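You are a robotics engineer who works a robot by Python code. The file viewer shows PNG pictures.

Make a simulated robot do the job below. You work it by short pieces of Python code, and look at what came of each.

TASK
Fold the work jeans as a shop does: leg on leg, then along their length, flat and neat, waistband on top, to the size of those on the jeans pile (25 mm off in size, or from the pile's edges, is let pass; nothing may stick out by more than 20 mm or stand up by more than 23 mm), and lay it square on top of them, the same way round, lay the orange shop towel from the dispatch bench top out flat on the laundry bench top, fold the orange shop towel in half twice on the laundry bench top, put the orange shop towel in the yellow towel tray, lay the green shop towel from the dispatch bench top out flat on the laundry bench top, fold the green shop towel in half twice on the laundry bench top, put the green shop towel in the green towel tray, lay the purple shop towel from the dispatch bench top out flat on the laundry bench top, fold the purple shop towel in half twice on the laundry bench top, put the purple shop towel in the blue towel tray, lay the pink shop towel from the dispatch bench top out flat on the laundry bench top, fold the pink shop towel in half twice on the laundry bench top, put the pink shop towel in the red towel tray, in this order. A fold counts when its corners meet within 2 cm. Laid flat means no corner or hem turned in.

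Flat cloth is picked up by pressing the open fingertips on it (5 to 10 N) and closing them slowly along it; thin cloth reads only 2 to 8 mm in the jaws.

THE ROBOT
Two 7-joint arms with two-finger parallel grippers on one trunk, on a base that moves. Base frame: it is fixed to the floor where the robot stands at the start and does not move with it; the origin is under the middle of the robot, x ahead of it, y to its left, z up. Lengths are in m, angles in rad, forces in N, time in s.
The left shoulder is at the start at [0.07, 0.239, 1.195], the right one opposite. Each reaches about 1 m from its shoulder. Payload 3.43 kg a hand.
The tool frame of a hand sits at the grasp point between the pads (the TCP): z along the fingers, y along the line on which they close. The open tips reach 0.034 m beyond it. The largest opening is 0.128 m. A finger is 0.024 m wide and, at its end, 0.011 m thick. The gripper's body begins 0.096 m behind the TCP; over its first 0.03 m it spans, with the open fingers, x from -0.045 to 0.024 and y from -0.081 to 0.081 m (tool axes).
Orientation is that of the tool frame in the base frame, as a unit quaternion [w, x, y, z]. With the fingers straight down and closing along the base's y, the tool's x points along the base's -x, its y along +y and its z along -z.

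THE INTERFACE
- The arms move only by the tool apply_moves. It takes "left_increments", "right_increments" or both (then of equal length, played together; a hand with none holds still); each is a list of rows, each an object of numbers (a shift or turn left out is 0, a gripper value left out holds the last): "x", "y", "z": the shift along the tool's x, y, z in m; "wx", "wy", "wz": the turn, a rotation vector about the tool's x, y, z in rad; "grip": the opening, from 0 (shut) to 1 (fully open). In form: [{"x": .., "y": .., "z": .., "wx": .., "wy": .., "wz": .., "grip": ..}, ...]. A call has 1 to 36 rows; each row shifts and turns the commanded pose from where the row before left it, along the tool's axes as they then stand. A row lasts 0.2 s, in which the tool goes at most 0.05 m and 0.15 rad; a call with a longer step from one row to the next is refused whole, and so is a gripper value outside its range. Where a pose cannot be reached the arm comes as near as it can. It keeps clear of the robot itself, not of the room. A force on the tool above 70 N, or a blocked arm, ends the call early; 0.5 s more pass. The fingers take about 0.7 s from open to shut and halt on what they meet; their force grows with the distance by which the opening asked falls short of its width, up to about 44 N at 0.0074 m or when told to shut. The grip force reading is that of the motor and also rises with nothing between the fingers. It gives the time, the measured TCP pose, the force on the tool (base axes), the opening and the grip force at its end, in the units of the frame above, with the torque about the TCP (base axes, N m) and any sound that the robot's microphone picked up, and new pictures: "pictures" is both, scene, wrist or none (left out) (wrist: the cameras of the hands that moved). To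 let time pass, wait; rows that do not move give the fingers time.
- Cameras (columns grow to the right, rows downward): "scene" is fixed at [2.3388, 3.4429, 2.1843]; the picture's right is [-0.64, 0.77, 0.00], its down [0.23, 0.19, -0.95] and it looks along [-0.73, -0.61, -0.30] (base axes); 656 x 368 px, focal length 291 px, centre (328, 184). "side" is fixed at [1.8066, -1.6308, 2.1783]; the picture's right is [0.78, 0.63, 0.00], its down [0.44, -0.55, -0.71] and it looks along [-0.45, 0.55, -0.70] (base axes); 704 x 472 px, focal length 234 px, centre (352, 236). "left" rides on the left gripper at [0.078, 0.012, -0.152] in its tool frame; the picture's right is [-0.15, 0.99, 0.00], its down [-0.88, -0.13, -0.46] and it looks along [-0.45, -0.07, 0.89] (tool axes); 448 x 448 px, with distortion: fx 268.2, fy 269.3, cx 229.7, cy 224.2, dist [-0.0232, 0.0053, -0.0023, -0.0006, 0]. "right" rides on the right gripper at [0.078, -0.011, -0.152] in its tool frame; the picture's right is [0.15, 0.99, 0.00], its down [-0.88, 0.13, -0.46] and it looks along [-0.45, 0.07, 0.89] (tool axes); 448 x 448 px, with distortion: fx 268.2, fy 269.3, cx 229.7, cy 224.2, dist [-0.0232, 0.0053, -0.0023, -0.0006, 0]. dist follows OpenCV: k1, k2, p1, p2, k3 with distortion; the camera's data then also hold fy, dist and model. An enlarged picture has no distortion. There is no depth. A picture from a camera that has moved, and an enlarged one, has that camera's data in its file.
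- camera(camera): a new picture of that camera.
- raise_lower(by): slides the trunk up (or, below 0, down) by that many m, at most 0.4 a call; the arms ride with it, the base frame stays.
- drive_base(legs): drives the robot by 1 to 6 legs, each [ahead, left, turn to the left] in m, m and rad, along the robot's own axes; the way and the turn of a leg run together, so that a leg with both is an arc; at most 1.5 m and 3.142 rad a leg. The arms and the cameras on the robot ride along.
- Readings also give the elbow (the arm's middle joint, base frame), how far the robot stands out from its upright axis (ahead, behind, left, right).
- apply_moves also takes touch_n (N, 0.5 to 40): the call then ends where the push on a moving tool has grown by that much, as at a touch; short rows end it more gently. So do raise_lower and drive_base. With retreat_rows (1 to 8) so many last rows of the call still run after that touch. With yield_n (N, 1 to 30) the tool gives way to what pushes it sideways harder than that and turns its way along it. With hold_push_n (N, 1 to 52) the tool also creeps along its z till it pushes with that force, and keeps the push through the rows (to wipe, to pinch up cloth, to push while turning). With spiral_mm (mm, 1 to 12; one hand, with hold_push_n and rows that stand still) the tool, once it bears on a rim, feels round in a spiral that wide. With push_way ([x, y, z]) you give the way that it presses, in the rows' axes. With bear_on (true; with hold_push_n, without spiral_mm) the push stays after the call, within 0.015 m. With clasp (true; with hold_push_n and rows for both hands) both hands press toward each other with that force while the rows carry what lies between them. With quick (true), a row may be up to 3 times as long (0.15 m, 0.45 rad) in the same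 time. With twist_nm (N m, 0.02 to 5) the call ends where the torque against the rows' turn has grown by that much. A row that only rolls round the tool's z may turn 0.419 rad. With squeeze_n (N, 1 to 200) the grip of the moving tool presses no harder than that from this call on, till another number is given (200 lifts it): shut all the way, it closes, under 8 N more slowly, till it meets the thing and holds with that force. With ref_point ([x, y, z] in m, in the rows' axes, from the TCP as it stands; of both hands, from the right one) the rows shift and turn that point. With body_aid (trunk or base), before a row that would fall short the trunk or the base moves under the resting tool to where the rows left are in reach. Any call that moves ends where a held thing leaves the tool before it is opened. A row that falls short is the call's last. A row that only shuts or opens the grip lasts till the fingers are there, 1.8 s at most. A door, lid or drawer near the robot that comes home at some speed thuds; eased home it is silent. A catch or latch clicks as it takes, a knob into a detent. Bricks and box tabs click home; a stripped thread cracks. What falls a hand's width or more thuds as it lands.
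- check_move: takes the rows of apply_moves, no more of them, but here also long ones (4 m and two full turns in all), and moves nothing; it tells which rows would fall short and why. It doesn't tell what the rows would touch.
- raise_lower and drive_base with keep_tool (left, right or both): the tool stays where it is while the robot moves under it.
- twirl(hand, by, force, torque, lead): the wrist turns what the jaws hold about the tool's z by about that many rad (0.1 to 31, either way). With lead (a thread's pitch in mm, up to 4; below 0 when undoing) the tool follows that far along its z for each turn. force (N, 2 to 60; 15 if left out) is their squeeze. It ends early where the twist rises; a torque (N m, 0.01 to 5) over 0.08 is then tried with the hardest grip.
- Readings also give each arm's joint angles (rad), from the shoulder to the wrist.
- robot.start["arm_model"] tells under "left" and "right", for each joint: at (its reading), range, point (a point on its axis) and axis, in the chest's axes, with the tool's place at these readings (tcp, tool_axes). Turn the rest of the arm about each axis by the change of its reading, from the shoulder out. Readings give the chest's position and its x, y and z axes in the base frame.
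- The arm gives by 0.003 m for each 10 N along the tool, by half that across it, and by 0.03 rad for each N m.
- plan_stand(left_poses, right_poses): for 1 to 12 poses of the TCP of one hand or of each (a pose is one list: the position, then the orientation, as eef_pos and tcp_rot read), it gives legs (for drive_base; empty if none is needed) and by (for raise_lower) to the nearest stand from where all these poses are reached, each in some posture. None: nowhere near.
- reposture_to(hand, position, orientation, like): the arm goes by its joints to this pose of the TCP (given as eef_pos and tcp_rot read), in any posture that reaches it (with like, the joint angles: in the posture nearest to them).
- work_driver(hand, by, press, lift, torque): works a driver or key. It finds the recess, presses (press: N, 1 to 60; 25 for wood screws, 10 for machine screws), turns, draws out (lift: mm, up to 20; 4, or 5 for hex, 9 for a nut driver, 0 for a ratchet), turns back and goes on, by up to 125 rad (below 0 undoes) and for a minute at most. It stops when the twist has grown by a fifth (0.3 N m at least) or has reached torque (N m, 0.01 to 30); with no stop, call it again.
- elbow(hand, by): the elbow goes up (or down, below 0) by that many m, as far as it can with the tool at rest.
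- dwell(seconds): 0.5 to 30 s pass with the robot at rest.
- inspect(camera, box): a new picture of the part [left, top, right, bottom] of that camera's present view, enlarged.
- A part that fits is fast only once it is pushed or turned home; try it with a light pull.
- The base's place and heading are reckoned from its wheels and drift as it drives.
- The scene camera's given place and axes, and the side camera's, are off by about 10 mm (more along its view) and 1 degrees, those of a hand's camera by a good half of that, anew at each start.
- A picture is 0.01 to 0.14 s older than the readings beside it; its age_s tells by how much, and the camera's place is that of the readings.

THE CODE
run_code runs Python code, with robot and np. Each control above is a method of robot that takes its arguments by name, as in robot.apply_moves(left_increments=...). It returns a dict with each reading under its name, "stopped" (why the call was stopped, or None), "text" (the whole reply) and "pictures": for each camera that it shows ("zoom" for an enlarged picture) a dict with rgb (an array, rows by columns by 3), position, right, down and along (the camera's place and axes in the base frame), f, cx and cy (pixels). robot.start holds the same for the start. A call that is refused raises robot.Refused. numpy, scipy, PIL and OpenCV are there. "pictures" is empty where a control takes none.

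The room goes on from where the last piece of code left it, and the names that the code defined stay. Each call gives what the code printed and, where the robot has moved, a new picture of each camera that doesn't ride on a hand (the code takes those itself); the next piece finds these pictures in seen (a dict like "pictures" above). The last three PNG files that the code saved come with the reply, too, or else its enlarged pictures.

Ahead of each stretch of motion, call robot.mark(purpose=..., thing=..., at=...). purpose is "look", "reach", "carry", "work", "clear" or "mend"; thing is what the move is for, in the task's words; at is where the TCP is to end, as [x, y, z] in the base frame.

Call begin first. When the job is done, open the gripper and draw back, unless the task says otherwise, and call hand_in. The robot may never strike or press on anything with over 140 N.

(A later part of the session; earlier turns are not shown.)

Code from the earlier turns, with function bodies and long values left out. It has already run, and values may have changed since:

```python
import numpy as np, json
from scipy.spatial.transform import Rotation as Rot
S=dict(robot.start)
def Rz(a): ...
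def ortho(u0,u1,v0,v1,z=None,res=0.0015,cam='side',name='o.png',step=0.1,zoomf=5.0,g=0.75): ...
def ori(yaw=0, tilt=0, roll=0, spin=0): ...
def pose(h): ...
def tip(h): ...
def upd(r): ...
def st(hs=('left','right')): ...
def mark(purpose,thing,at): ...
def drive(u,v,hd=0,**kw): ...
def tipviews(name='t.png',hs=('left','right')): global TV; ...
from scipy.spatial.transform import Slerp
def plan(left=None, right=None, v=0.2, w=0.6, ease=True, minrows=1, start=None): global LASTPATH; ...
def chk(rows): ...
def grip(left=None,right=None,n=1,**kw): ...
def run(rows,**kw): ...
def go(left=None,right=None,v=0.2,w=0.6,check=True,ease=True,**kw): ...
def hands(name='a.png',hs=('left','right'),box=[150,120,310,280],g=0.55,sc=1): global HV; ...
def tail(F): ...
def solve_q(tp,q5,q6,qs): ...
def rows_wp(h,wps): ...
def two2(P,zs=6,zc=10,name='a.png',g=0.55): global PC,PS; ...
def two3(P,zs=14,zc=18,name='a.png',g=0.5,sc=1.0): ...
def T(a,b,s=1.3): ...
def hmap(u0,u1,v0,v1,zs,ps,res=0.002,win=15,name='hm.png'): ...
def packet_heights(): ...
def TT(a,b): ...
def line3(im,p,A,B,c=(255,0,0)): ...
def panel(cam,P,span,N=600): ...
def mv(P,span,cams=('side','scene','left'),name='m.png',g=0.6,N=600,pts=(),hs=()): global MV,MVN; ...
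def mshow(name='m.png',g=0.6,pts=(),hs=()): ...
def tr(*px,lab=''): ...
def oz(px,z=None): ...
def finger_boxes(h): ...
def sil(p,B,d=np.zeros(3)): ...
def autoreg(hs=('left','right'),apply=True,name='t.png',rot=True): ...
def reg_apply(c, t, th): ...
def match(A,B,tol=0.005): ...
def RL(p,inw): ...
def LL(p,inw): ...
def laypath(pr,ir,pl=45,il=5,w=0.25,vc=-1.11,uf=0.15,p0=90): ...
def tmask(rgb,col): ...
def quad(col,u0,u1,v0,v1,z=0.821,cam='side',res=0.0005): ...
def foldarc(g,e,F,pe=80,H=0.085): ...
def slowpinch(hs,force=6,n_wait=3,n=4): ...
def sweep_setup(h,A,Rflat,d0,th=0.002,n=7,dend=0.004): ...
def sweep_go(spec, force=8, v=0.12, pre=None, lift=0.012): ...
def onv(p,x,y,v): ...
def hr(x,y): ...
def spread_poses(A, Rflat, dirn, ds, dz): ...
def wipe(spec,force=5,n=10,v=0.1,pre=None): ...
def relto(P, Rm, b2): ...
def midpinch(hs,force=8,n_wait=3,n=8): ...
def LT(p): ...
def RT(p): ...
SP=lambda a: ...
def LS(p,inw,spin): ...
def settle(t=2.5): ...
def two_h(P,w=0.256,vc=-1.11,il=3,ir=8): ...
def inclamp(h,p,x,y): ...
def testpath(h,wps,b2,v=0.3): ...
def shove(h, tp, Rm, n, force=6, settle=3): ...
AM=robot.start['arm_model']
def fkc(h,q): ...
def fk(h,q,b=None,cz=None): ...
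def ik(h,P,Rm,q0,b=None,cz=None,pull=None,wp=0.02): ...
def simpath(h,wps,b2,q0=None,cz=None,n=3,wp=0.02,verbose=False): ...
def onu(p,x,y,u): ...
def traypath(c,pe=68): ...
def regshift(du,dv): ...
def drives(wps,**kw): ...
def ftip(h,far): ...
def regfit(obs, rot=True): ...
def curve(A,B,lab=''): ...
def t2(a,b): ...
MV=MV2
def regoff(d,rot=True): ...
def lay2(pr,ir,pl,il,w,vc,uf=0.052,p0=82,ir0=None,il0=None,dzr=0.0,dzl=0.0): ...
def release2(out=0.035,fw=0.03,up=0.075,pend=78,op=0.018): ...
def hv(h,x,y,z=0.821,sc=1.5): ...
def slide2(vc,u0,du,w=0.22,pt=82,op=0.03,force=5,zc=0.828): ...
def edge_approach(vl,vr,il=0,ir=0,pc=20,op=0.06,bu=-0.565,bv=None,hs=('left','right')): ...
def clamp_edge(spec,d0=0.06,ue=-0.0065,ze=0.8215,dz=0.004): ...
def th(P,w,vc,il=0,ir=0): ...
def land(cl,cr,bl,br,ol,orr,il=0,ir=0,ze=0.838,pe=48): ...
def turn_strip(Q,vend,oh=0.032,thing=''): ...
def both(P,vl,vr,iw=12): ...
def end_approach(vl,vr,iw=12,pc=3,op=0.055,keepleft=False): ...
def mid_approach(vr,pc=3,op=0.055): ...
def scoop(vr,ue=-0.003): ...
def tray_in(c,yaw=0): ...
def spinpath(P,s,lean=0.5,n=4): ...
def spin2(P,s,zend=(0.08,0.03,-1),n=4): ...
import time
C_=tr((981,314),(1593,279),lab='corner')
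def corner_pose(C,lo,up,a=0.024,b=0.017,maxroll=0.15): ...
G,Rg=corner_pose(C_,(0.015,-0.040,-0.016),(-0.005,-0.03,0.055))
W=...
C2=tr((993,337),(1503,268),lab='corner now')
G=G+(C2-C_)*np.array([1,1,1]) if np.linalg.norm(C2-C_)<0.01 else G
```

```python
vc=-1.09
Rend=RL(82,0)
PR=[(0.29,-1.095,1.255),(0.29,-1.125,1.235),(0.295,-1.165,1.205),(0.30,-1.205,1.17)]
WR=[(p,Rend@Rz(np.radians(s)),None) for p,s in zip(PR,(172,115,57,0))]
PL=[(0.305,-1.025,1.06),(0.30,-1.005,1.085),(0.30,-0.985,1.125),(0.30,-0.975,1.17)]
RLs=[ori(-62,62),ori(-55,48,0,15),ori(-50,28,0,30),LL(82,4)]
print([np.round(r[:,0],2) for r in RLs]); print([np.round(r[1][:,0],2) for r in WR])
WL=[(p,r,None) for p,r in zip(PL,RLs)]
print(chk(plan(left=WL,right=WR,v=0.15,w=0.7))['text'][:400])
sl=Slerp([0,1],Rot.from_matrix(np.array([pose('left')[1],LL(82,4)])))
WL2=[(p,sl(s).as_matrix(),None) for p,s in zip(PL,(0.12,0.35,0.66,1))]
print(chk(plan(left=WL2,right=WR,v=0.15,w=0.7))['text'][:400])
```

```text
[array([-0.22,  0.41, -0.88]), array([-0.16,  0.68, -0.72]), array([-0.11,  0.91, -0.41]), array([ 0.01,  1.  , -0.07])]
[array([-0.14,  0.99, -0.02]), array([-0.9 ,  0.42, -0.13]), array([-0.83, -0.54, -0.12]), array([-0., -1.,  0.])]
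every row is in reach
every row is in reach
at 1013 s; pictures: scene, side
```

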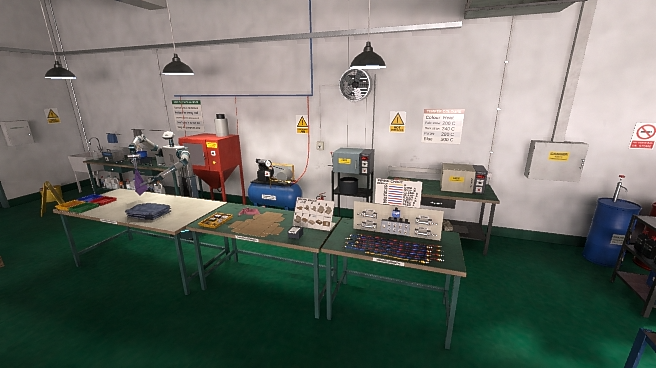

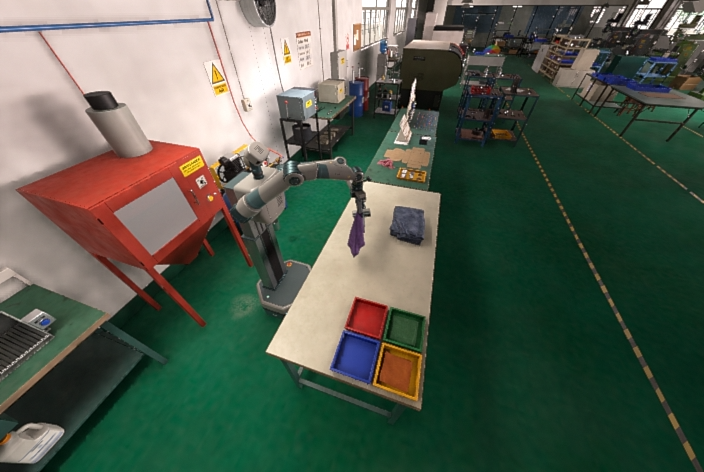

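```python
mark('work','purple shop towel',(0.295,-1.205,1.204))
go(left=WL2,right=WR,v=0.15,w=0.7); st()
time.sleep(1.0)
mv((0.30,vc,1.04),0.42,cams=('side','scene'),name='m.png',N=700)
hands('a.png',box=[110,100,350,340],sc=1.5)
```

```text
left tip [ 0.298 -0.977  1.171] z [ 0.14 -0.07 -0.99] y [0.99 0.   0.14] F [0.5 0.1 0.2] open 0.0019 gf 44.7 q [2.25, 0.33, -2.48, 1.49, -0.83, 0.96, 2.26] elb [-0.01 -0.78  1.57]
right tip [ 0.298 -1.205  1.169] z [ 0.14 -0.   -0.99] y [-0.99  0.01 -0.14] F [-0.7 -0.3 -0.4] open 0.0019 gf 44.3 q [1.93, 0.29, -1.87, 1.38, 1.82, -1.38, -0.55] elb [ 0.05 -1.47  1.46]
base [-0.413 -1.132 -0.013] chest z 1.3267 t 1019.7
at 1021 s; pictures: scene, side, m.png, a.png
```

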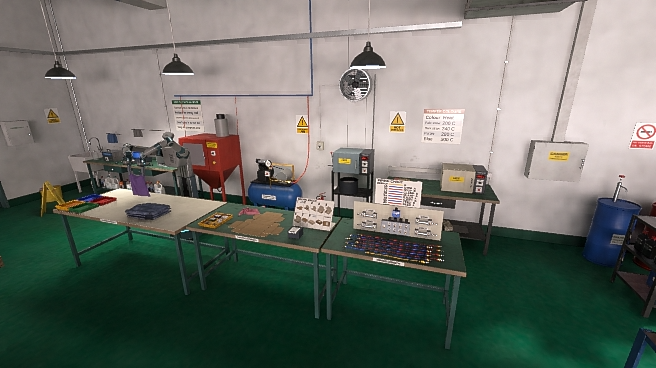

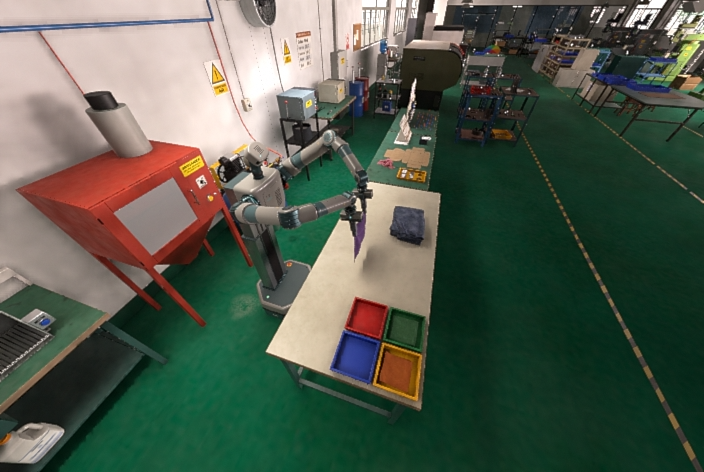

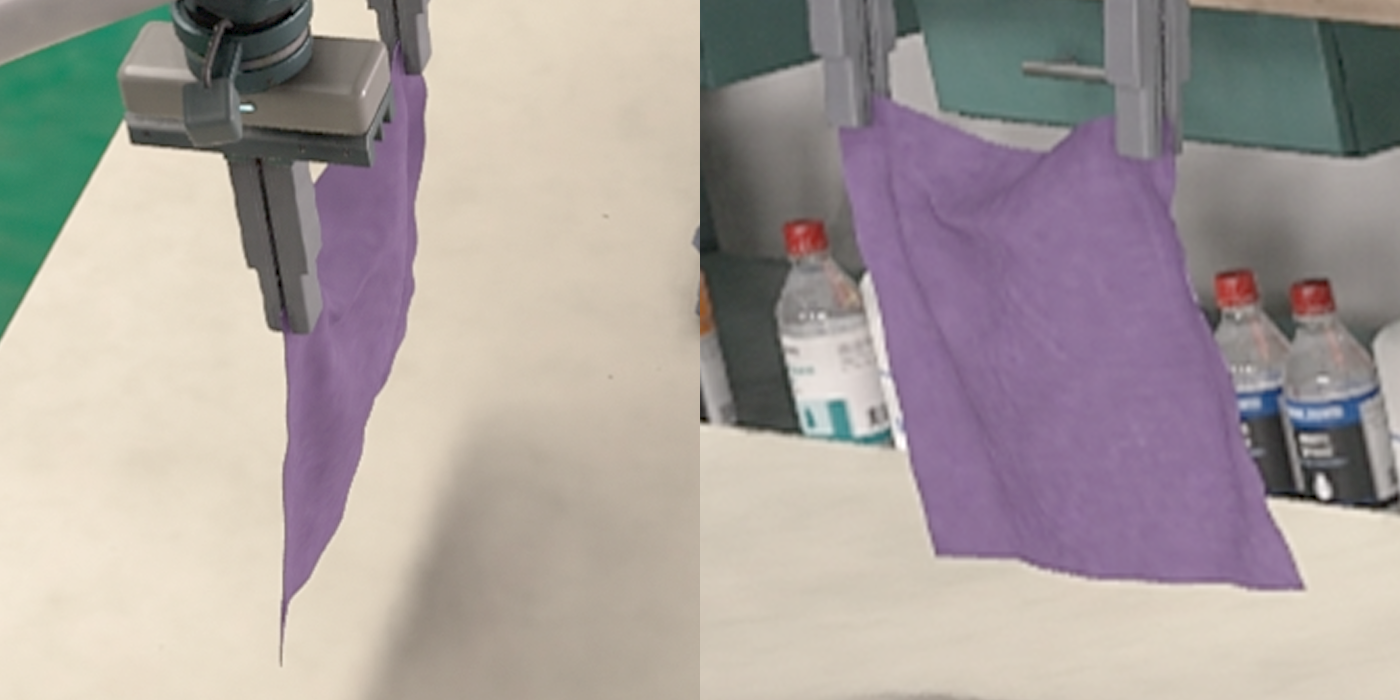

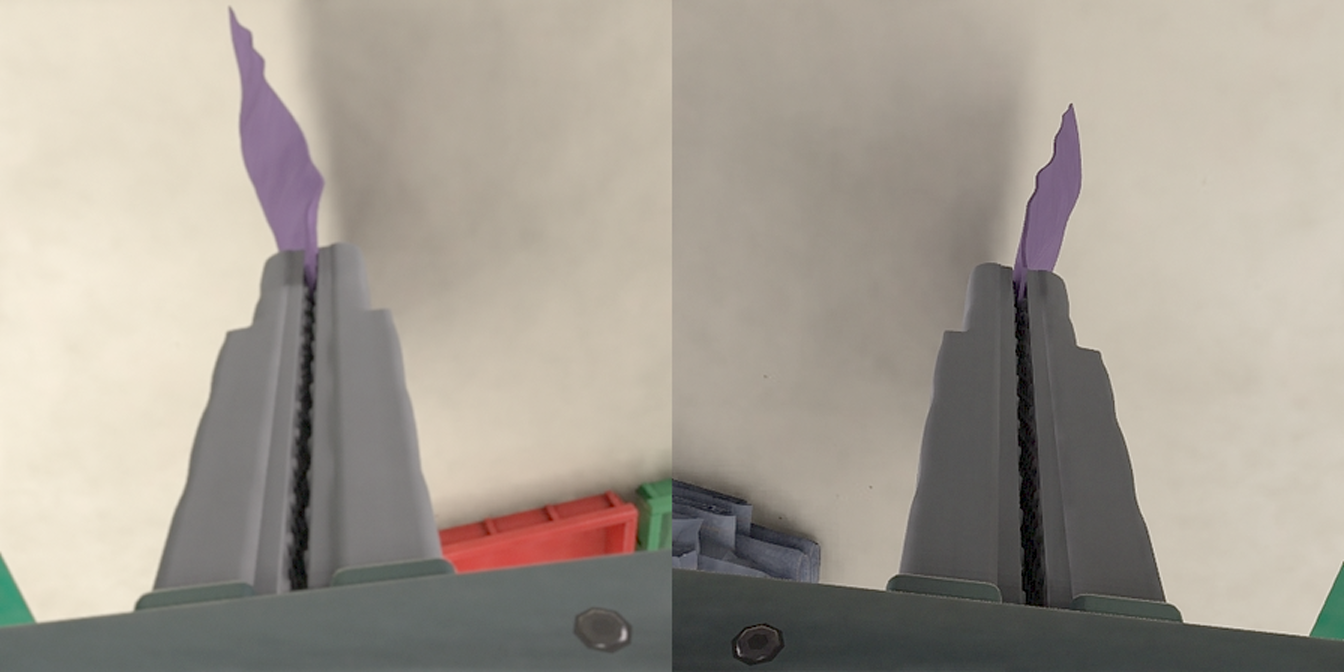

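```python
print(np.round(AM['left']['range'],2).tolist())
P_=[np.round(onu(MV[1],x-700,y,0.30),3) for x,y in ((935,555),(1304,589),(878,97),(1112,117),(1045,152))]; print(P_)
WL,WR=lay2(52,-5,52,0,0.252,vc)
print(chk(plan(left=WL,right=WR,v=0.13,w=0.5))['text'][:500])
out,qq=simpath('left',[(w[0],w[1]) for w in WL],None,verbose=True); print(out)
```

```text
[[-1.15, 2.97], [-0.4, 2.57], [-2.57, 2.57], [0.03, 2.51], [-2.86, 2.86], [-2.01, 2.01], [-3.0, 3.0]]
[array([ 0.3  , -1.225,  0.894]), array([ 0.3  , -0.924,  0.905]), array([ 0.3  , -1.185,  1.19 ]), array([ 0.3  , -0.998,  1.193]), array([ 0.3  , -1.058,  1.166])]
left hand would fall short: row 19, 20, 21 (row 19: joint 5, 7 at its end (1 is at the shoulder); short by 0.025 m and 0.017 rad; another posture of the arm reaches the last pose; with body_aid the robot looks for a place from which the rows are in reach)
    [ 1.85  0.48 -1.81  1.38 -1.41  1.42  2.46] [ 0.04 -0.73  1.43]
    [ 1.74  0.43 -1.75  1.25 -1.53  1.39  2.39] [ 0.06 -0.74  1.39]
    [ 1.63  0.51 -1.67  1.43 -1.71  1.36  2.53] [ 0.05 -0.71  1.35]
    [ 1.27  0.62 -1.37  1.8  -2.17  1.48  2.72] [ 0.02 -0.67  1.22]
    [ 0.63  0.62 -0.99  2.15 -2.78  1.64  2.68] [-0.11 -0.67  1.04]
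    [ 0.73  0.75 -1.39  2.29 -2.86  1.57  3.  ] [-0.11 -0.63  1.08]
    [ 0.68  0.76 -1.38  2.34 -2.86  1.6   3.  ] [-0.12 -0.62  1.07]
[0.51, 0.56, 0.47, 0.28, 0.08, -0.01, -0.02]
at 1021 s; pictures: scene, side
```

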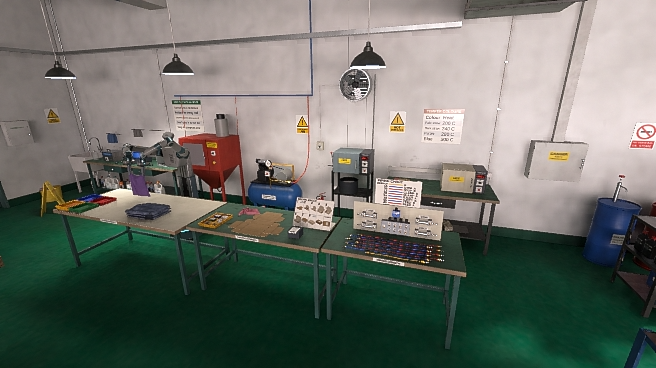

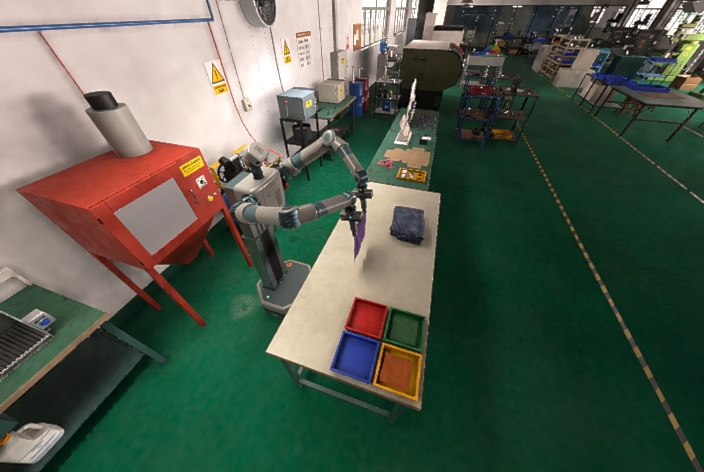

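```python
for pl,il in ((58,0),(62,0),(66,0),(58,-8),(58,8)):
    WL,WR=lay2(55,-5,pl,il,0.252,vc)
    print(pl,il,chk(plan(left=WL,right=WR,v=0.13,w=0.5))['text'][:120])
```

```text
58 0 left hand would fall short: row 21 (row 21: joint 5, 7 at its end (1 is at the shoulder); short by 0.023 m and 0.0 rad; 
62 0 every row is in reach
66 0 every row is in reach
58 -8 left hand would fall short: row 20, 21 (row 20: joint 5, 7 at its end (1 is at the shoulder); short by 0.009 m and 0.017
58 8 left hand would fall short: row 21 (row 21: joint 5, 7 at its end (1 is at the shoulder); short by 0.008 m and 0.017 rad
at 1021 s; pictures: scene, side
```

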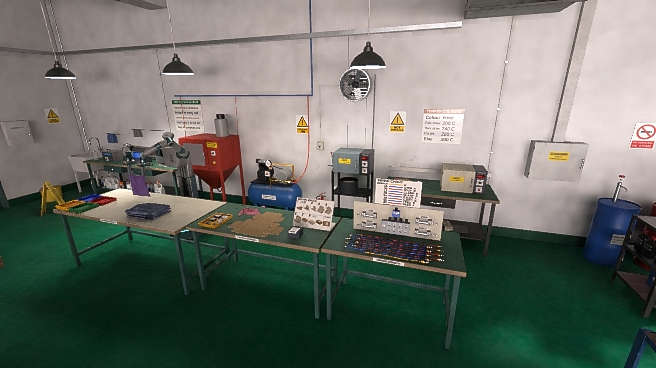

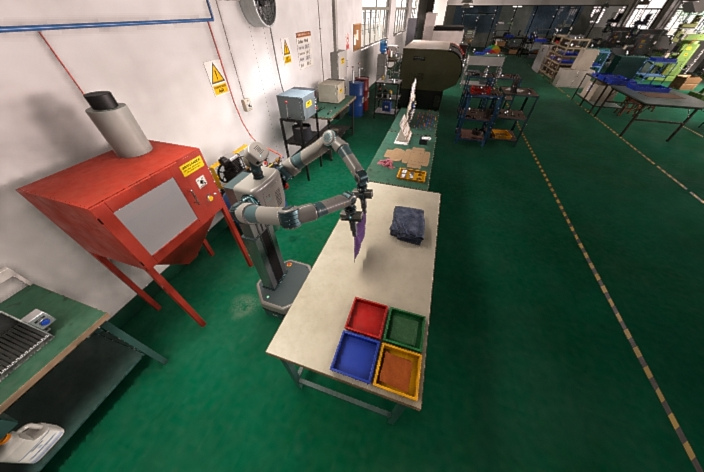

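```python
WL,WR=lay2(56,-3,63,0,0.254,vc)
mark('carry','purple shop towel',(0.035,vc-0.127,0.865))
go(left=WL[:1],right=WR[:1],v=0.08,w=0.5); st()
time.sleep(1.0)
mv((0.32,vc,1.02),0.42,cams=('side','scene'),name='m.png',N=700)
```

```text
left tip [ 0.324 -0.962  1.152] z [ 0.14  0.   -0.99] y [ 0.99 -0.    0.14] F [-0.1  0.  -0.1] open 0.0019 gf 44.0 q [2.16, 0.32, -2.42, 1.39, -0.95, 1.04, 2.29] elb [ 0.02 -0.78  1.54]
right tip [ 0.323 -1.218  1.15 ] z [ 0.14 -0.05 -0.99] y [-0.99  0.   -0.15] F [-0.2 -0.2  0.2] open 0.0019 gf 43.8 q [1.9, 0.26, -1.9, 1.28, 1.79, -1.39, -0.6] elb [ 0.05 -1.46  1.46]
base [-0.413 -1.132 -0.013] chest z 1.3283 t 1022.3
at 1024 s; pictures: scene, side, m.png
```

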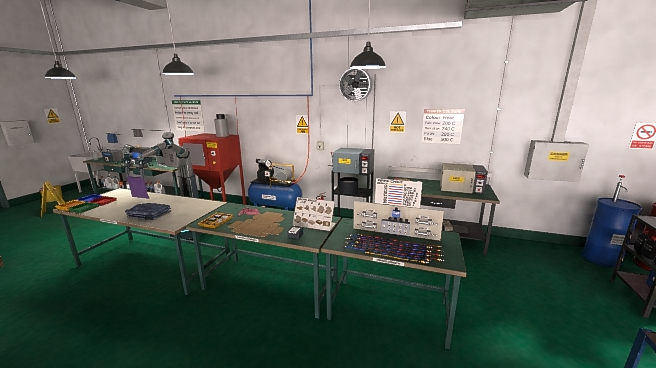

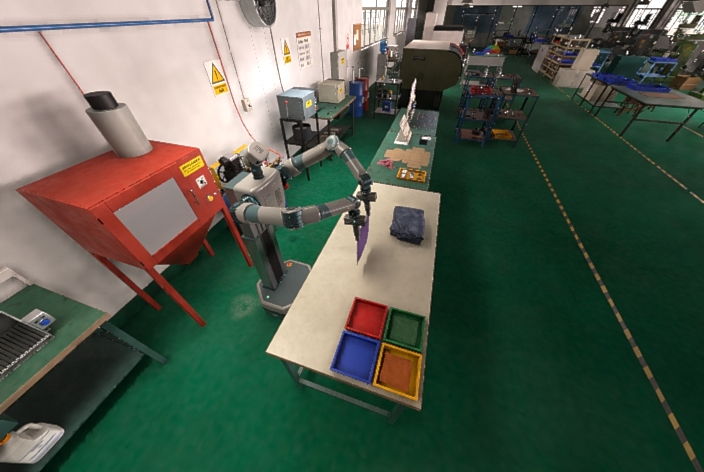

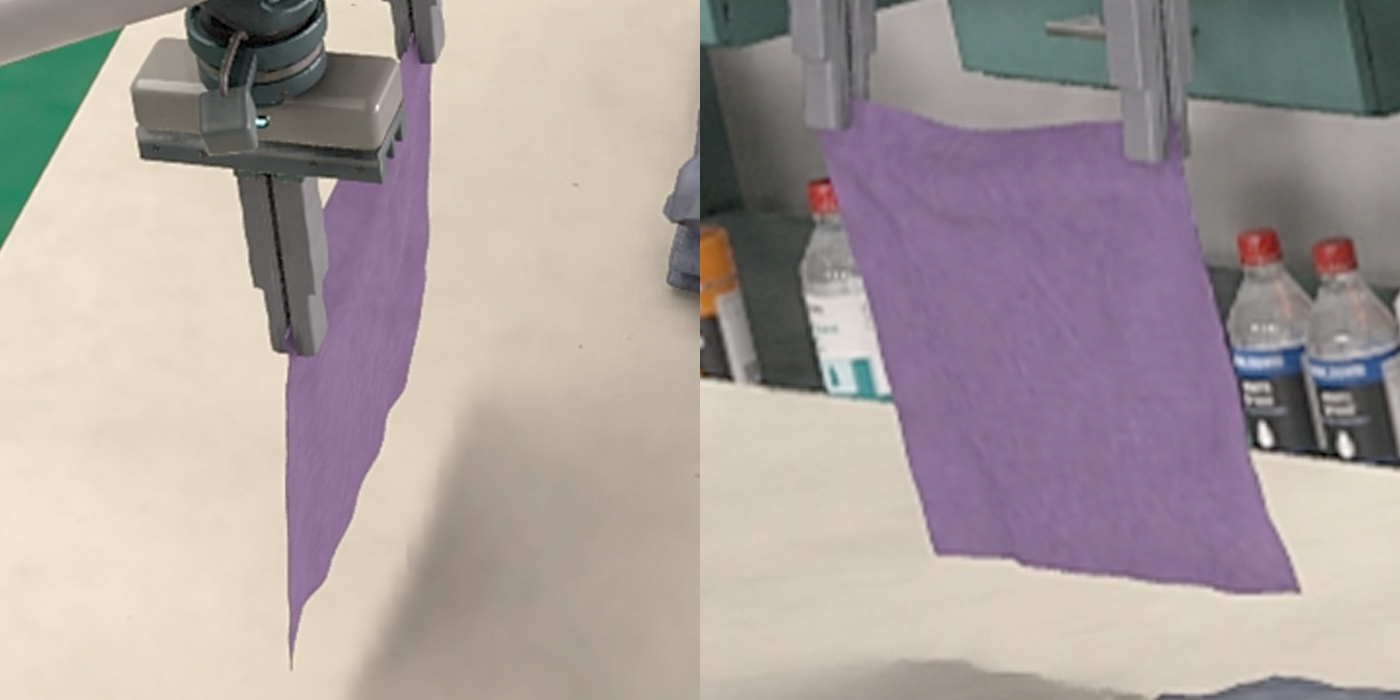

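```python
WL,WR=lay2(56,-3,63,0,0.26,vc)
go(left=WL[1:],right=WR[1:],v=0.13,w=0.5); st()
mv((0.17,vc,0.83),0.46,cams=('side','scene'),name='m.png',N=700)
```

```text
left tip [ 0.05  -0.958  0.836] z [ 0.45 -0.   -0.89] y [ 0.89 -0.    0.45] F [-0.2 -0.7 -0.4] open 0.0019 gf 43.7 q [0.66, 0.76, -1.37, 2.33, -2.81, 1.61, 3.01] elb [-0.13 -0.63  1.07]
right tip [ 0.051 -1.218  0.838] z [ 0.55 -0.05 -0.83] y [-0.83 -0.   -0.55] F [0.2 0.3 0.3] open 0.0019 gf 43.9 q [1.33, 0.27, -2.25, 2.24, 0.44, -1.6, 0.71] elb [ 0.05 -1.47  1.21]
base [-0.413 -1.132 -0.013] chest z 1.328 t 1028.9
at 1029 s; pictures: scene, side, m.png
```

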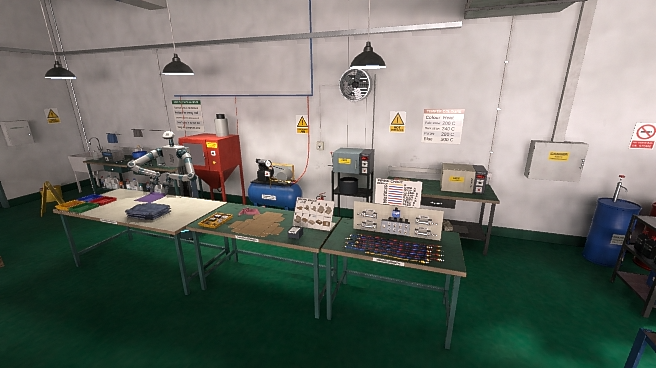

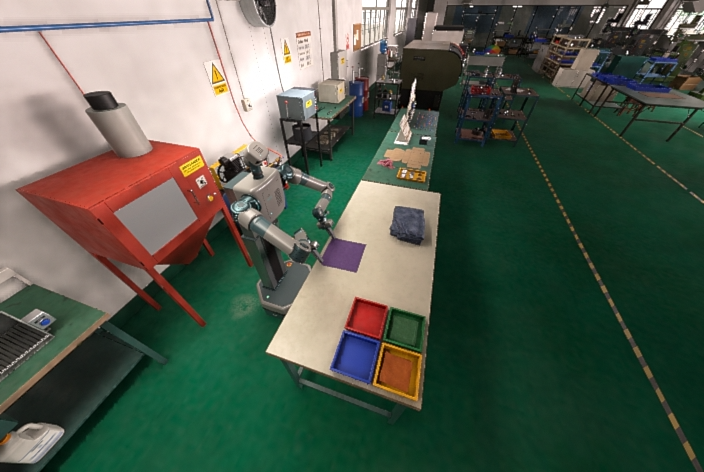

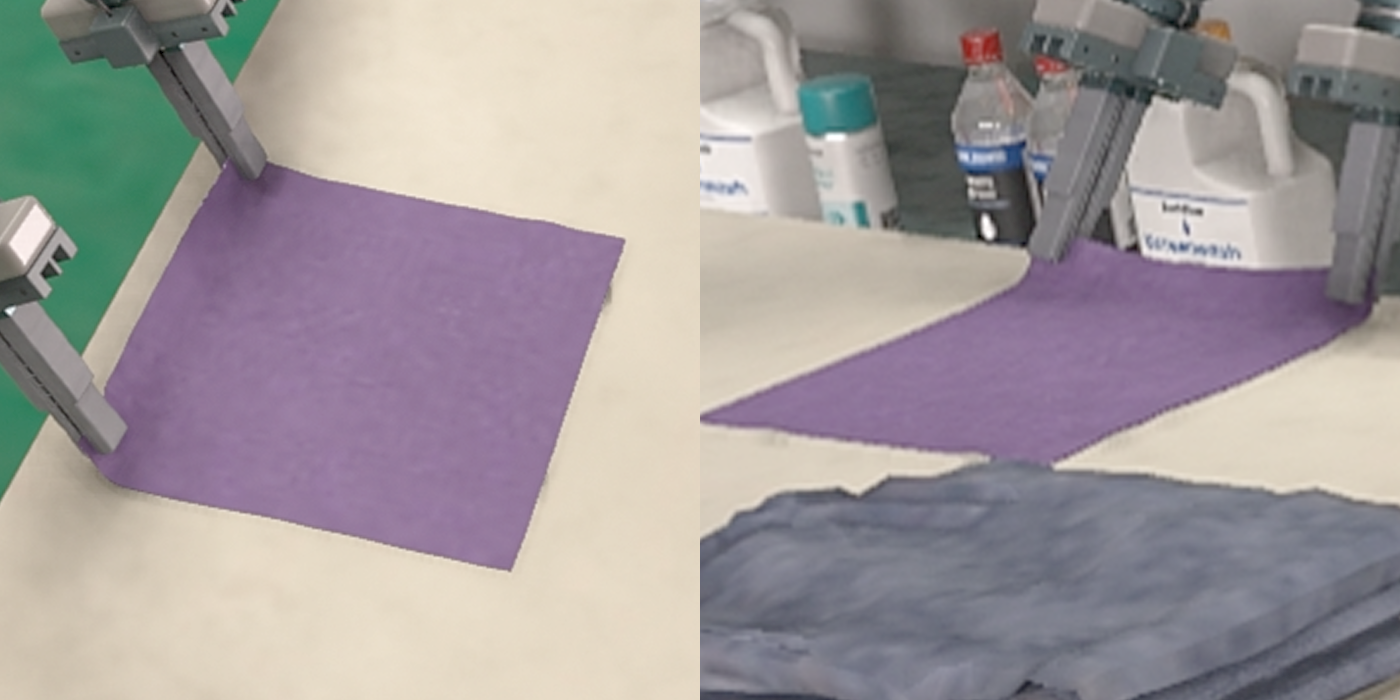

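```python
mark('clear','purple shop towel',(0.075,vc-0.147,0.945))
release2(); st()
ortho(-0.06,0.38,-1.30,-0.88,z=0.821,res=0.0006,step=0.05)
hands('a.png',box=[60,30,400,370],sc=1.5)
Q=quad('purple',0.003,0.40,-1.3,-0.88); print({k:np.round(v,3) for k,v in Q.items()})
```

```text
left tip [ 0.079 -0.942  0.912] z [ 0.21 -0.   -0.98] y [ 0.98 -0.    0.21] F [ 0.   0.1 -0.3] open 0.0301 gf 0.0 q [0.78, 0.74, -1.07, 2.26, -2.28, 1.78, 2.84] elb [-0.09 -0.63  1.1 ]
right tip [ 0.081 -1.237  0.915] z [ 0.21 -0.   -0.98] y [-0.98 -0.   -0.21] F [0.8 0.4 0.3] open 0.0296 gf 0.1 q [1.57, 0.47, -2.04, 2.18, 1.07, -1.23, 0.26] elb [ 0.04 -1.55  1.31]
base [-0.413 -1.132 -0.013] chest z 1.3284 t 1032.0
{'FL': array([ 0.312, -0.932]), 'FR': array([ 0.319, -1.221]), 'NR': array([ 0.028, -1.234]), 'NL': array([ 0.021, -0.945])}
at 1032 s; pictures: scene, side, o.png, a.png
```

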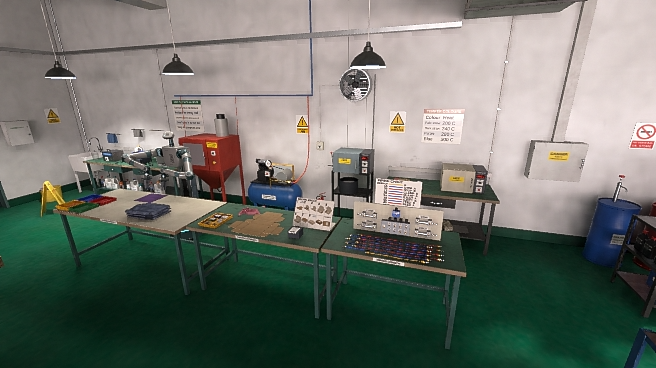

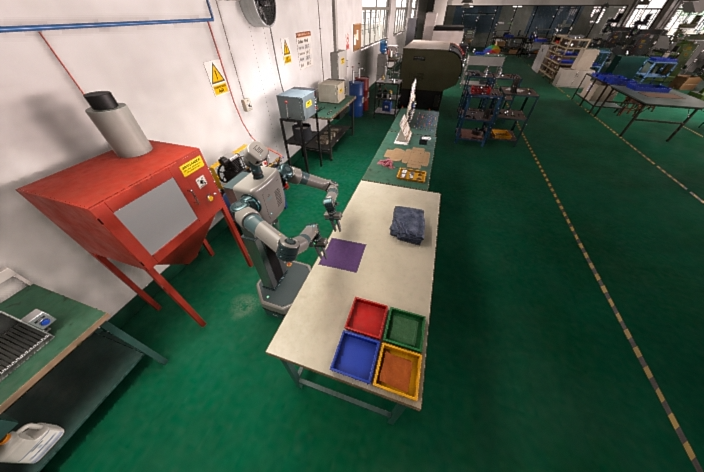

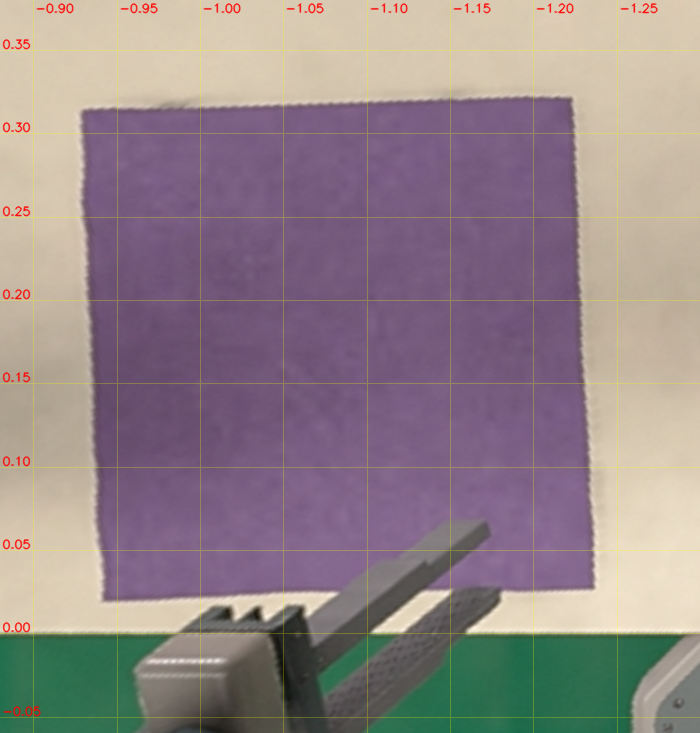

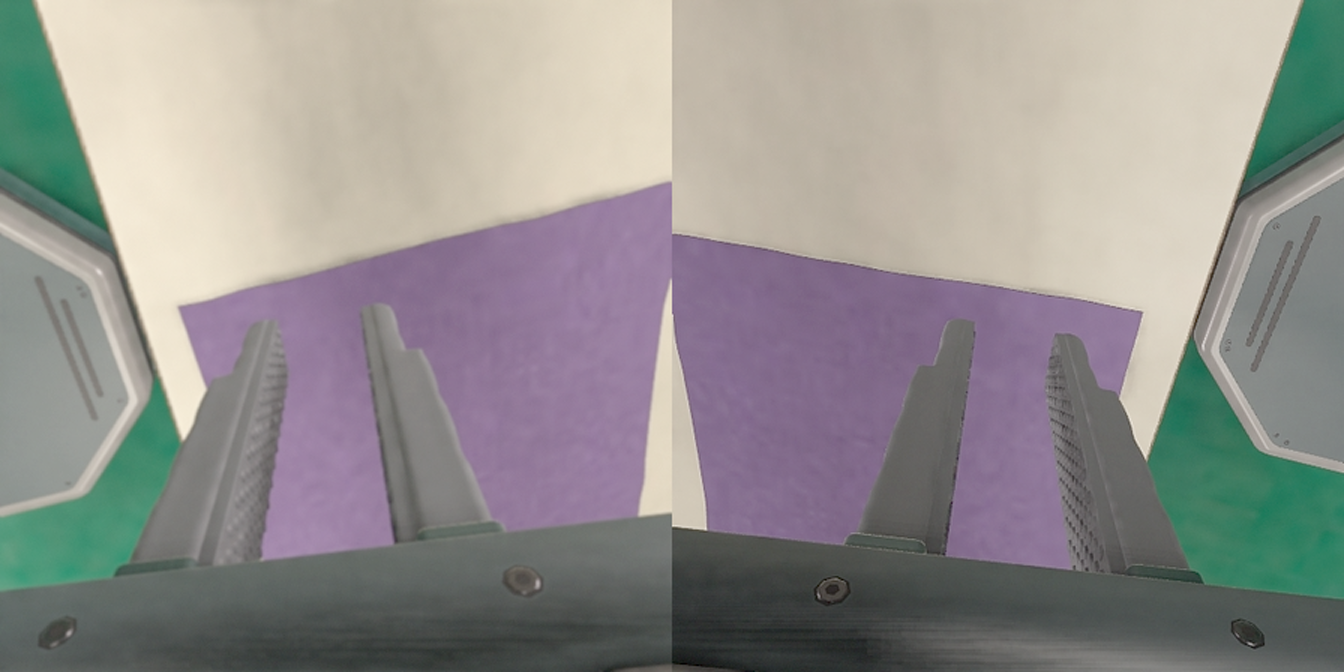

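```python
print('edge',[np.round(hv(h,x,y,0.819),3) for h,x,y in (('left',48,30),('left',180,440),('right',1295,30),('right',1150,455))],'corners',np.round(hv('left',179,306),3),np.round(hv('right',1143,312),3))
def slide2(vc,u0,du,w=0.22,pt=82,op=0.03,force=5,zc=0.828,dd=0.0):
    go(left=[((u0,vc+w/2,0.86),LL(pt,0),op),((u0,vc+w/2,zc),LL(pt,0),op)],right=[((u0,vc-w/2,0.86),RL(pt,0),op),((u0,vc-w/2,zc),RL(pt,0),op)],v=0.1)
    n=max(3,int(abs(du)/0.014)); rows={}
    for h,sg in (('left',1),('right',-1)):
        d=pose(h)[1].T@np.array([du+sg*dd,0,0])/n; rows[h]=[dict()]*3+[dict(x=float(d[0]),y=float(d[1]),z=float(d[2]))]*n+[dict()]
    run(rows,hold_push_n=force); st()
print(chk(plan(left=[((0.10,vc+0.11,0.86),LL(82,0)),((0.10,vc+0.11,0.825),LL(82,0)),((0.05,vc+0.11,0.825),LL(82,0))]))['text'][:200])
```

```text
edge [array([ 0.004, -0.818,  0.819]), array([ 0.002, -1.019,  0.819]), array([-0.003, -1.367,  0.819]), array([-0.002, -1.148,  0.819])] corners [ 0.023 -0.941  0.821] [ 0.026 -1.235  0.821]
every row is in reach
at 1032 s; pictures: scene, side
```

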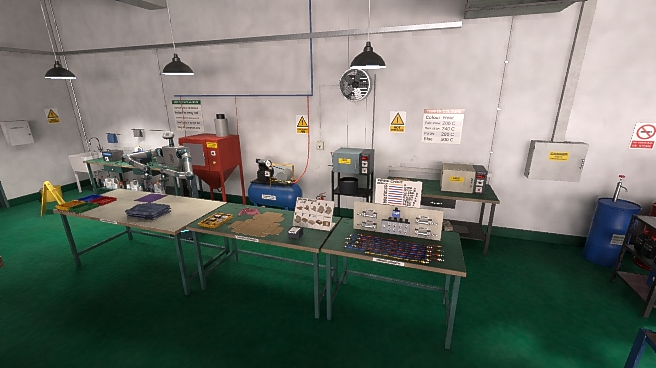

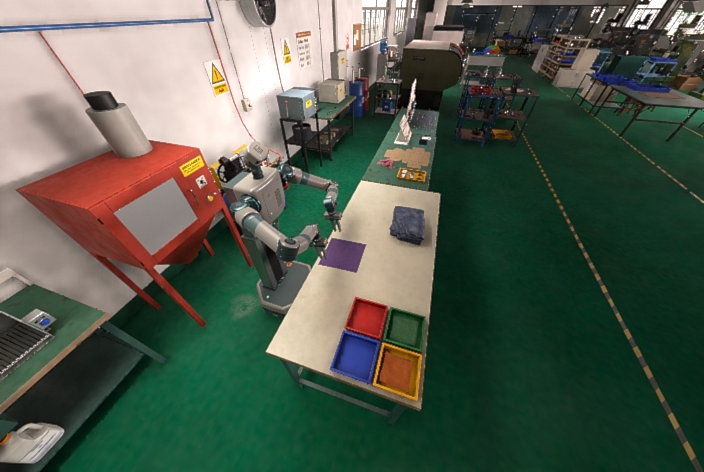

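```python
vc=-1.088
mark('work','purple shop towel',(0.047,vc-0.11,0.854))
slide2(vc,0.10,-0.0495,dd=0.003)
ortho(-0.06,0.38,-1.30,-0.88,z=0.821,res=0.0006,step=0.05)
```

```text
left tip [ 0.056 -0.979  0.825] z [ 0.14 -0.   -0.99] y [0.99 0.01 0.14] F [ 2.  -0.4 11.5] open 0.0297 gf 0.0 q [0.67, 0.64, -1.16, 2.13, -2.4, 1.71, 2.84] elb [-0.1  -0.66  1.05]
right tip [ 0.051 -1.198  0.825] z [ 0.14  0.   -0.99] y [-0.99  0.   -0.14] F [ 3.1  1.1 12.5] open 0.0294 gf 0.0 q [1.4, 0.35, -2.08, 2.04, 0.98, -1.2, 0.3] elb [ 0.05 -1.5   1.24]
base [-0.413 -1.132 -0.013] chest z 1.3279 t 1035.8
at 1036 s; pictures: scene, side, o.png
```

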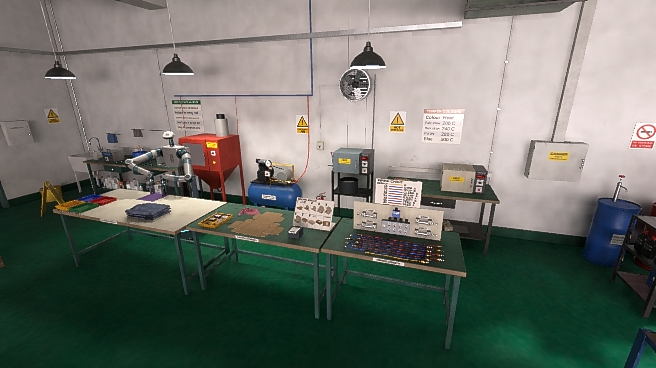

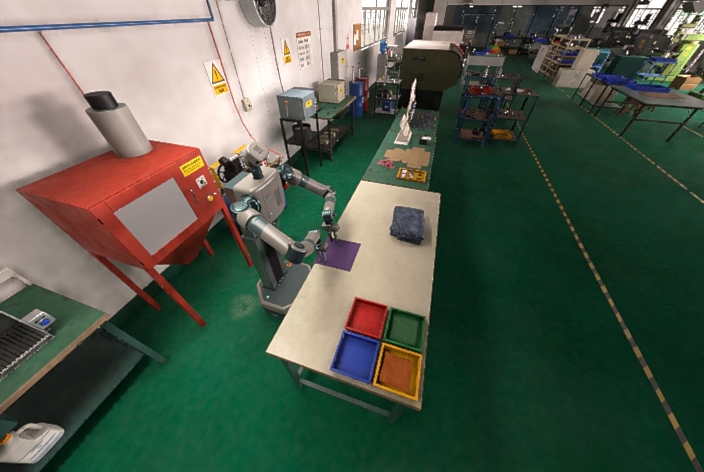

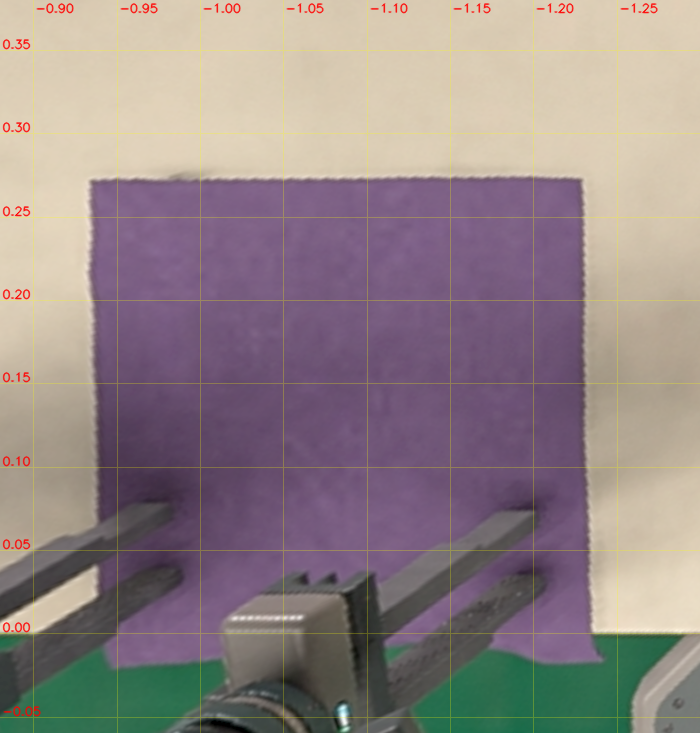

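```python
vl,vr=-0.959,-1.214
mark('reach','purple shop towel',(-0.044,vr,0.833))
W={h:[(tip(h)+[0,0,0.022],pose(h)[1],None),((0.085,v_,z),F(p,0),0.06)] for h,v_,F,z,p in (('left',vl+0.03,LL,0.93,78),('right',vr,RL,0.872,72))}
go(**W,v=0.12)
drive(-0.565,-1.088,0); st()
tipviews('t.png')
q0=np.array(S['left_joint angles'])
Pt=np.array([-0.07,vl,0.885]); Rt=LL(32,0)
q1,e,err,mg=ik('left',Pt,Rt,np.array([0.85,0.55,-1.7,1.95,-0.2,-1.25,0.15]),None,None,wp=0.003); print(np.round(q1,2),np.round(e,2),err)
for s in np.linspace(0,1,9):
    P,R_,e=fk('left',q0+s*(q1-q0)); print(round(s,2),np.round(P,3),np.round(R_[:,2],2),np.round(R_[:,0],2))
```

```text
left tip [-0.071 -0.878  0.926] z [ 0.2   0.01 -0.98] y [0.98 0.01 0.2 ] F [ 0.6 -0.4  0.5] open 0.0596 gf 0.0 q [0.8, 0.76, -1.04, 2.26, -2.24, 1.81, 2.82] elb [-0.25 -0.57  1.11]
right tip [-0.066 -1.165  0.867] z [ 0.31  0.01 -0.95] y [-0.95 -0.01 -0.31] F [-0.2  0.3  0.7] open 0.0596 gf 0.0 q [1.46, 0.4, -2.08, 2.14, 0.84, -1.28, 0.37] elb [-0.1  -1.47  1.27]
base [-0.57  -1.09   0.004] chest z 1.329 t 1040.2
[-0.12  0.32 -0.69  2.31 -0.52 -1.26 -0.81] [-0.52 -0.73  0.92] 2.977816177953345e-07
0.0 [-0.076 -0.875  0.93 ] [ 0.21  0.01 -0.98] [-0.02  1.    0.01]
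0.12 [-0.138 -1.018  0.928] [ 0.03 -0.47 -0.88] [ 0.48  0.78 -0.4 ]
0.25 [-0.191 -1.129  0.993] [-0.1  -0.83 -0.55] [ 0.72  0.32 -0.61]
0.38 [-0.202 -1.185  1.091] [-0.07 -0.99 -0.1 ] [ 0.84 -0.   -0.54]
0.5 [-0.16  -1.183  1.174] [ 0.16 -0.94  0.29] [ 0.92  0.04 -0.4 ]
0.62 [-0.087 -1.135  1.197] [ 0.52 -0.73  0.45] [ 0.85  0.36 -0.4 ]
0.75 [-0.022 -1.066  1.142] [ 0.84 -0.44  0.31] [ 0.54  0.71 -0.45]
0.88 [-0.009 -1.001  1.023] [ 0.98 -0.18 -0.07] [ 0.15  0.94 -0.32]
1.0 [-0.07  -0.959  0.885] [ 0.85  0.   -0.53] [-0.  1. -0.]
at 1040 s; pictures: scene, side, t.png
```

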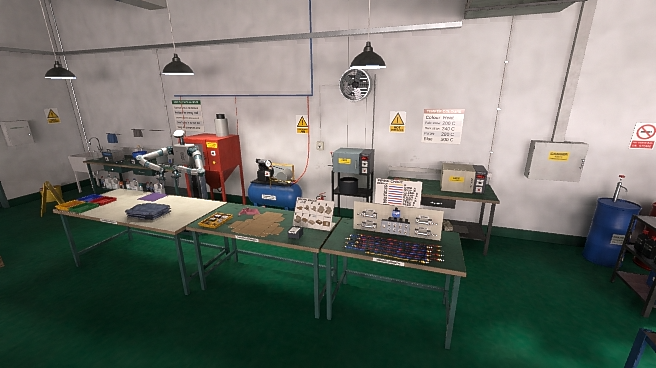

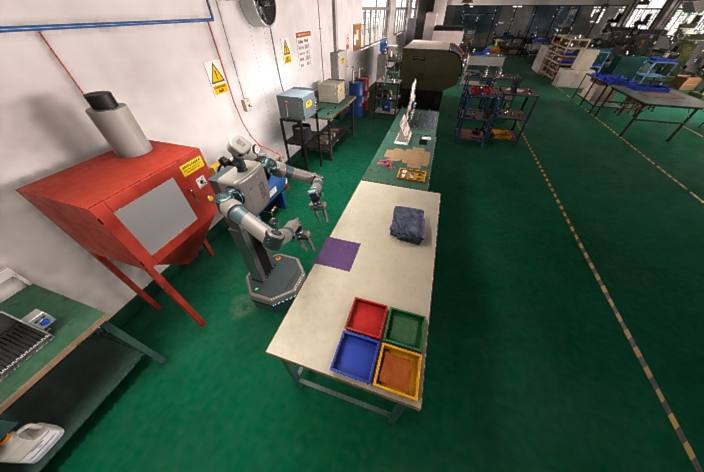

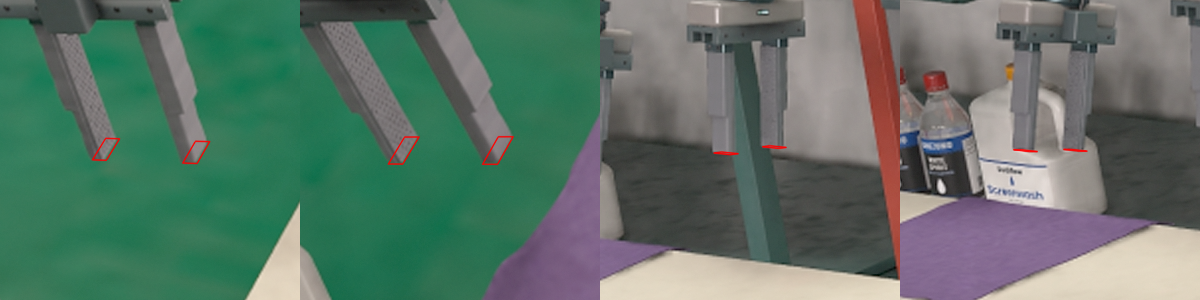

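```python
regoff({('side','left'):(-3,0),('side','right'):(-2,0),('scene','left'):(-2,0),('scene','right'):(-1,0)})
def appr(F,v_,iw=0,pc=20,op=0.06): return [((-0.058,v_,0.84),F(pc+4,iw),op),((-0.04,v_,0.83),F(pc,iw),op),((-0.012,v_,0.8215),F(pc,iw),op)]
res={}
for nm,mid in dict(a=[(60,30),(38,46),(22,25)],b=[(62,35),(45,52),(24,38)],c=[(55,25),(30,40),(18,22)],d=[(70,35),(50,55),(28,48),(20,22)],e=[(50,15),(22,30),(12,18)]).items():
    n=len(mid)
    W=[((-0.07,-0.90-0.05*(i+1)/n,0.915-0.04*(i+1)/n),LL(p,iw),0.06) for i,(p,iw) in enumerate(mid)]+appr(LL,vl)+[((-0.012,vl,0.8215),LL(0,0),0.06)]
    rows=plan(left=W,v=0.2,w=0.7); res[nm]=W
    print(nm,len(rows['left']),chk(rows)['text'][:200])
```

```text
reg [-0.0008 -0.0019  0.0012] res [ 0.9  0.9  0.1  1.2  1.8 -0.4  0.7 -0.3  0.1]
a 19 left hand would fall short: row 14, 15 (row 14: the arm would meet the robot's body; short by 0.012 m and 0.122 rad; another posture of the arm reaches the last pose; with body_aid the robot looks for
b 21 left hand would fall short: row 16, 17 (row 16: the arm would meet the robot's body; short by 0.01 m and 0.14 rad; another posture of the arm reaches the last pose; with body_aid the robot looks for a
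c 19 left hand would fall short: row 14, 15 (row 14: the arm would meet the robot's body; short by 0.015 m and 0.14 rad; another posture of the arm reaches the last pose; with body_aid the robot looks for 
d 22 every row is in reach
e 18 left hand would fall short: row 13, 14 (row 13: the arm would meet the robot's body; short by 0.013 m and 0.122 rad; another posture of the arm reaches the last pose; with body_aid the robot looks for
at 1040 s; pictures: scene, side
```

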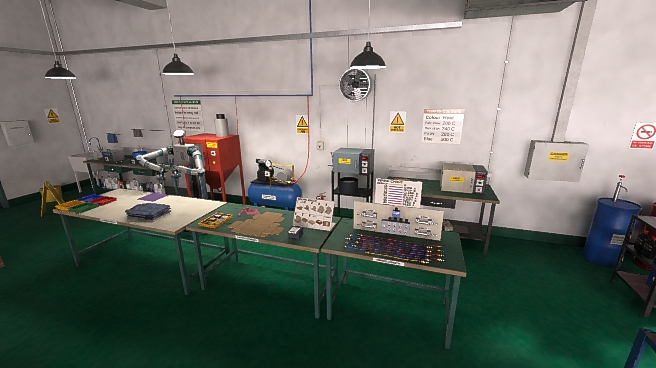

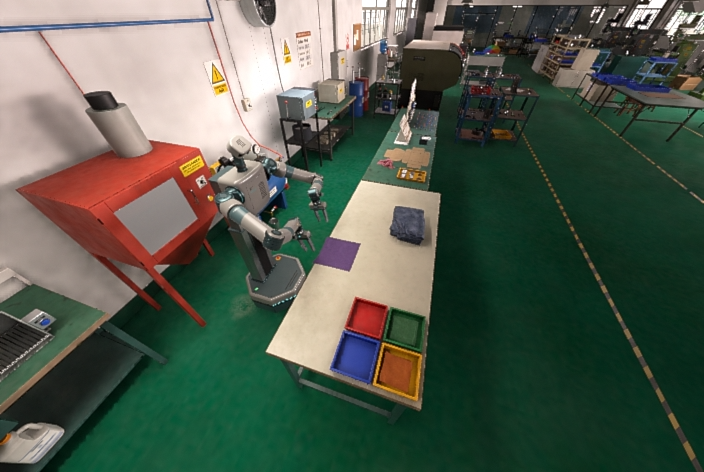

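```python
WL=res['d'][:5]
WR=[((-0.064,vr+0.03,0.865),RL(64,0),0.06),((-0.063,vr+0.015,0.862),RL(54,0),0.06),((-0.062,vr+0.005,0.858),RL(44,0),0.06),((-0.061,vr,0.85),RL(34,0),0.06)]+appr(RL,vr)[:1]
go(left=WL,right=WR,v=0.2,w=0.7); st()
hands('a.png',box=[90,60,370,340],sc=1.5)
```

```text
left tip [-0.06  -0.96   0.838] z [ 0.92 -0.   -0.4 ] y [ 0.4  -0.    0.92] F [ 0.2 -0.2  0.8] open 0.0596 gf 0.0 q [0.44, 0.62, -1.53, 2.12, -0.71, -1.49, 0.03] elb [-0.34 -0.63  1.  ]
right tip [-0.058 -1.215  0.841] z [ 0.91 -0.   -0.41] y [-0.41  0.   -0.91] F [-0.5  0.   0.1] open 0.0596 gf 0.1 q [0.94, 0.48, -2.18, 2.12, -0.46, -1.82, 0.48] elb [-0.19 -1.5   1.08]
base [-0.571 -1.092  0.006] chest z 1.3297 t 1045.2
at 1045 s; pictures: scene, side, a.png
```

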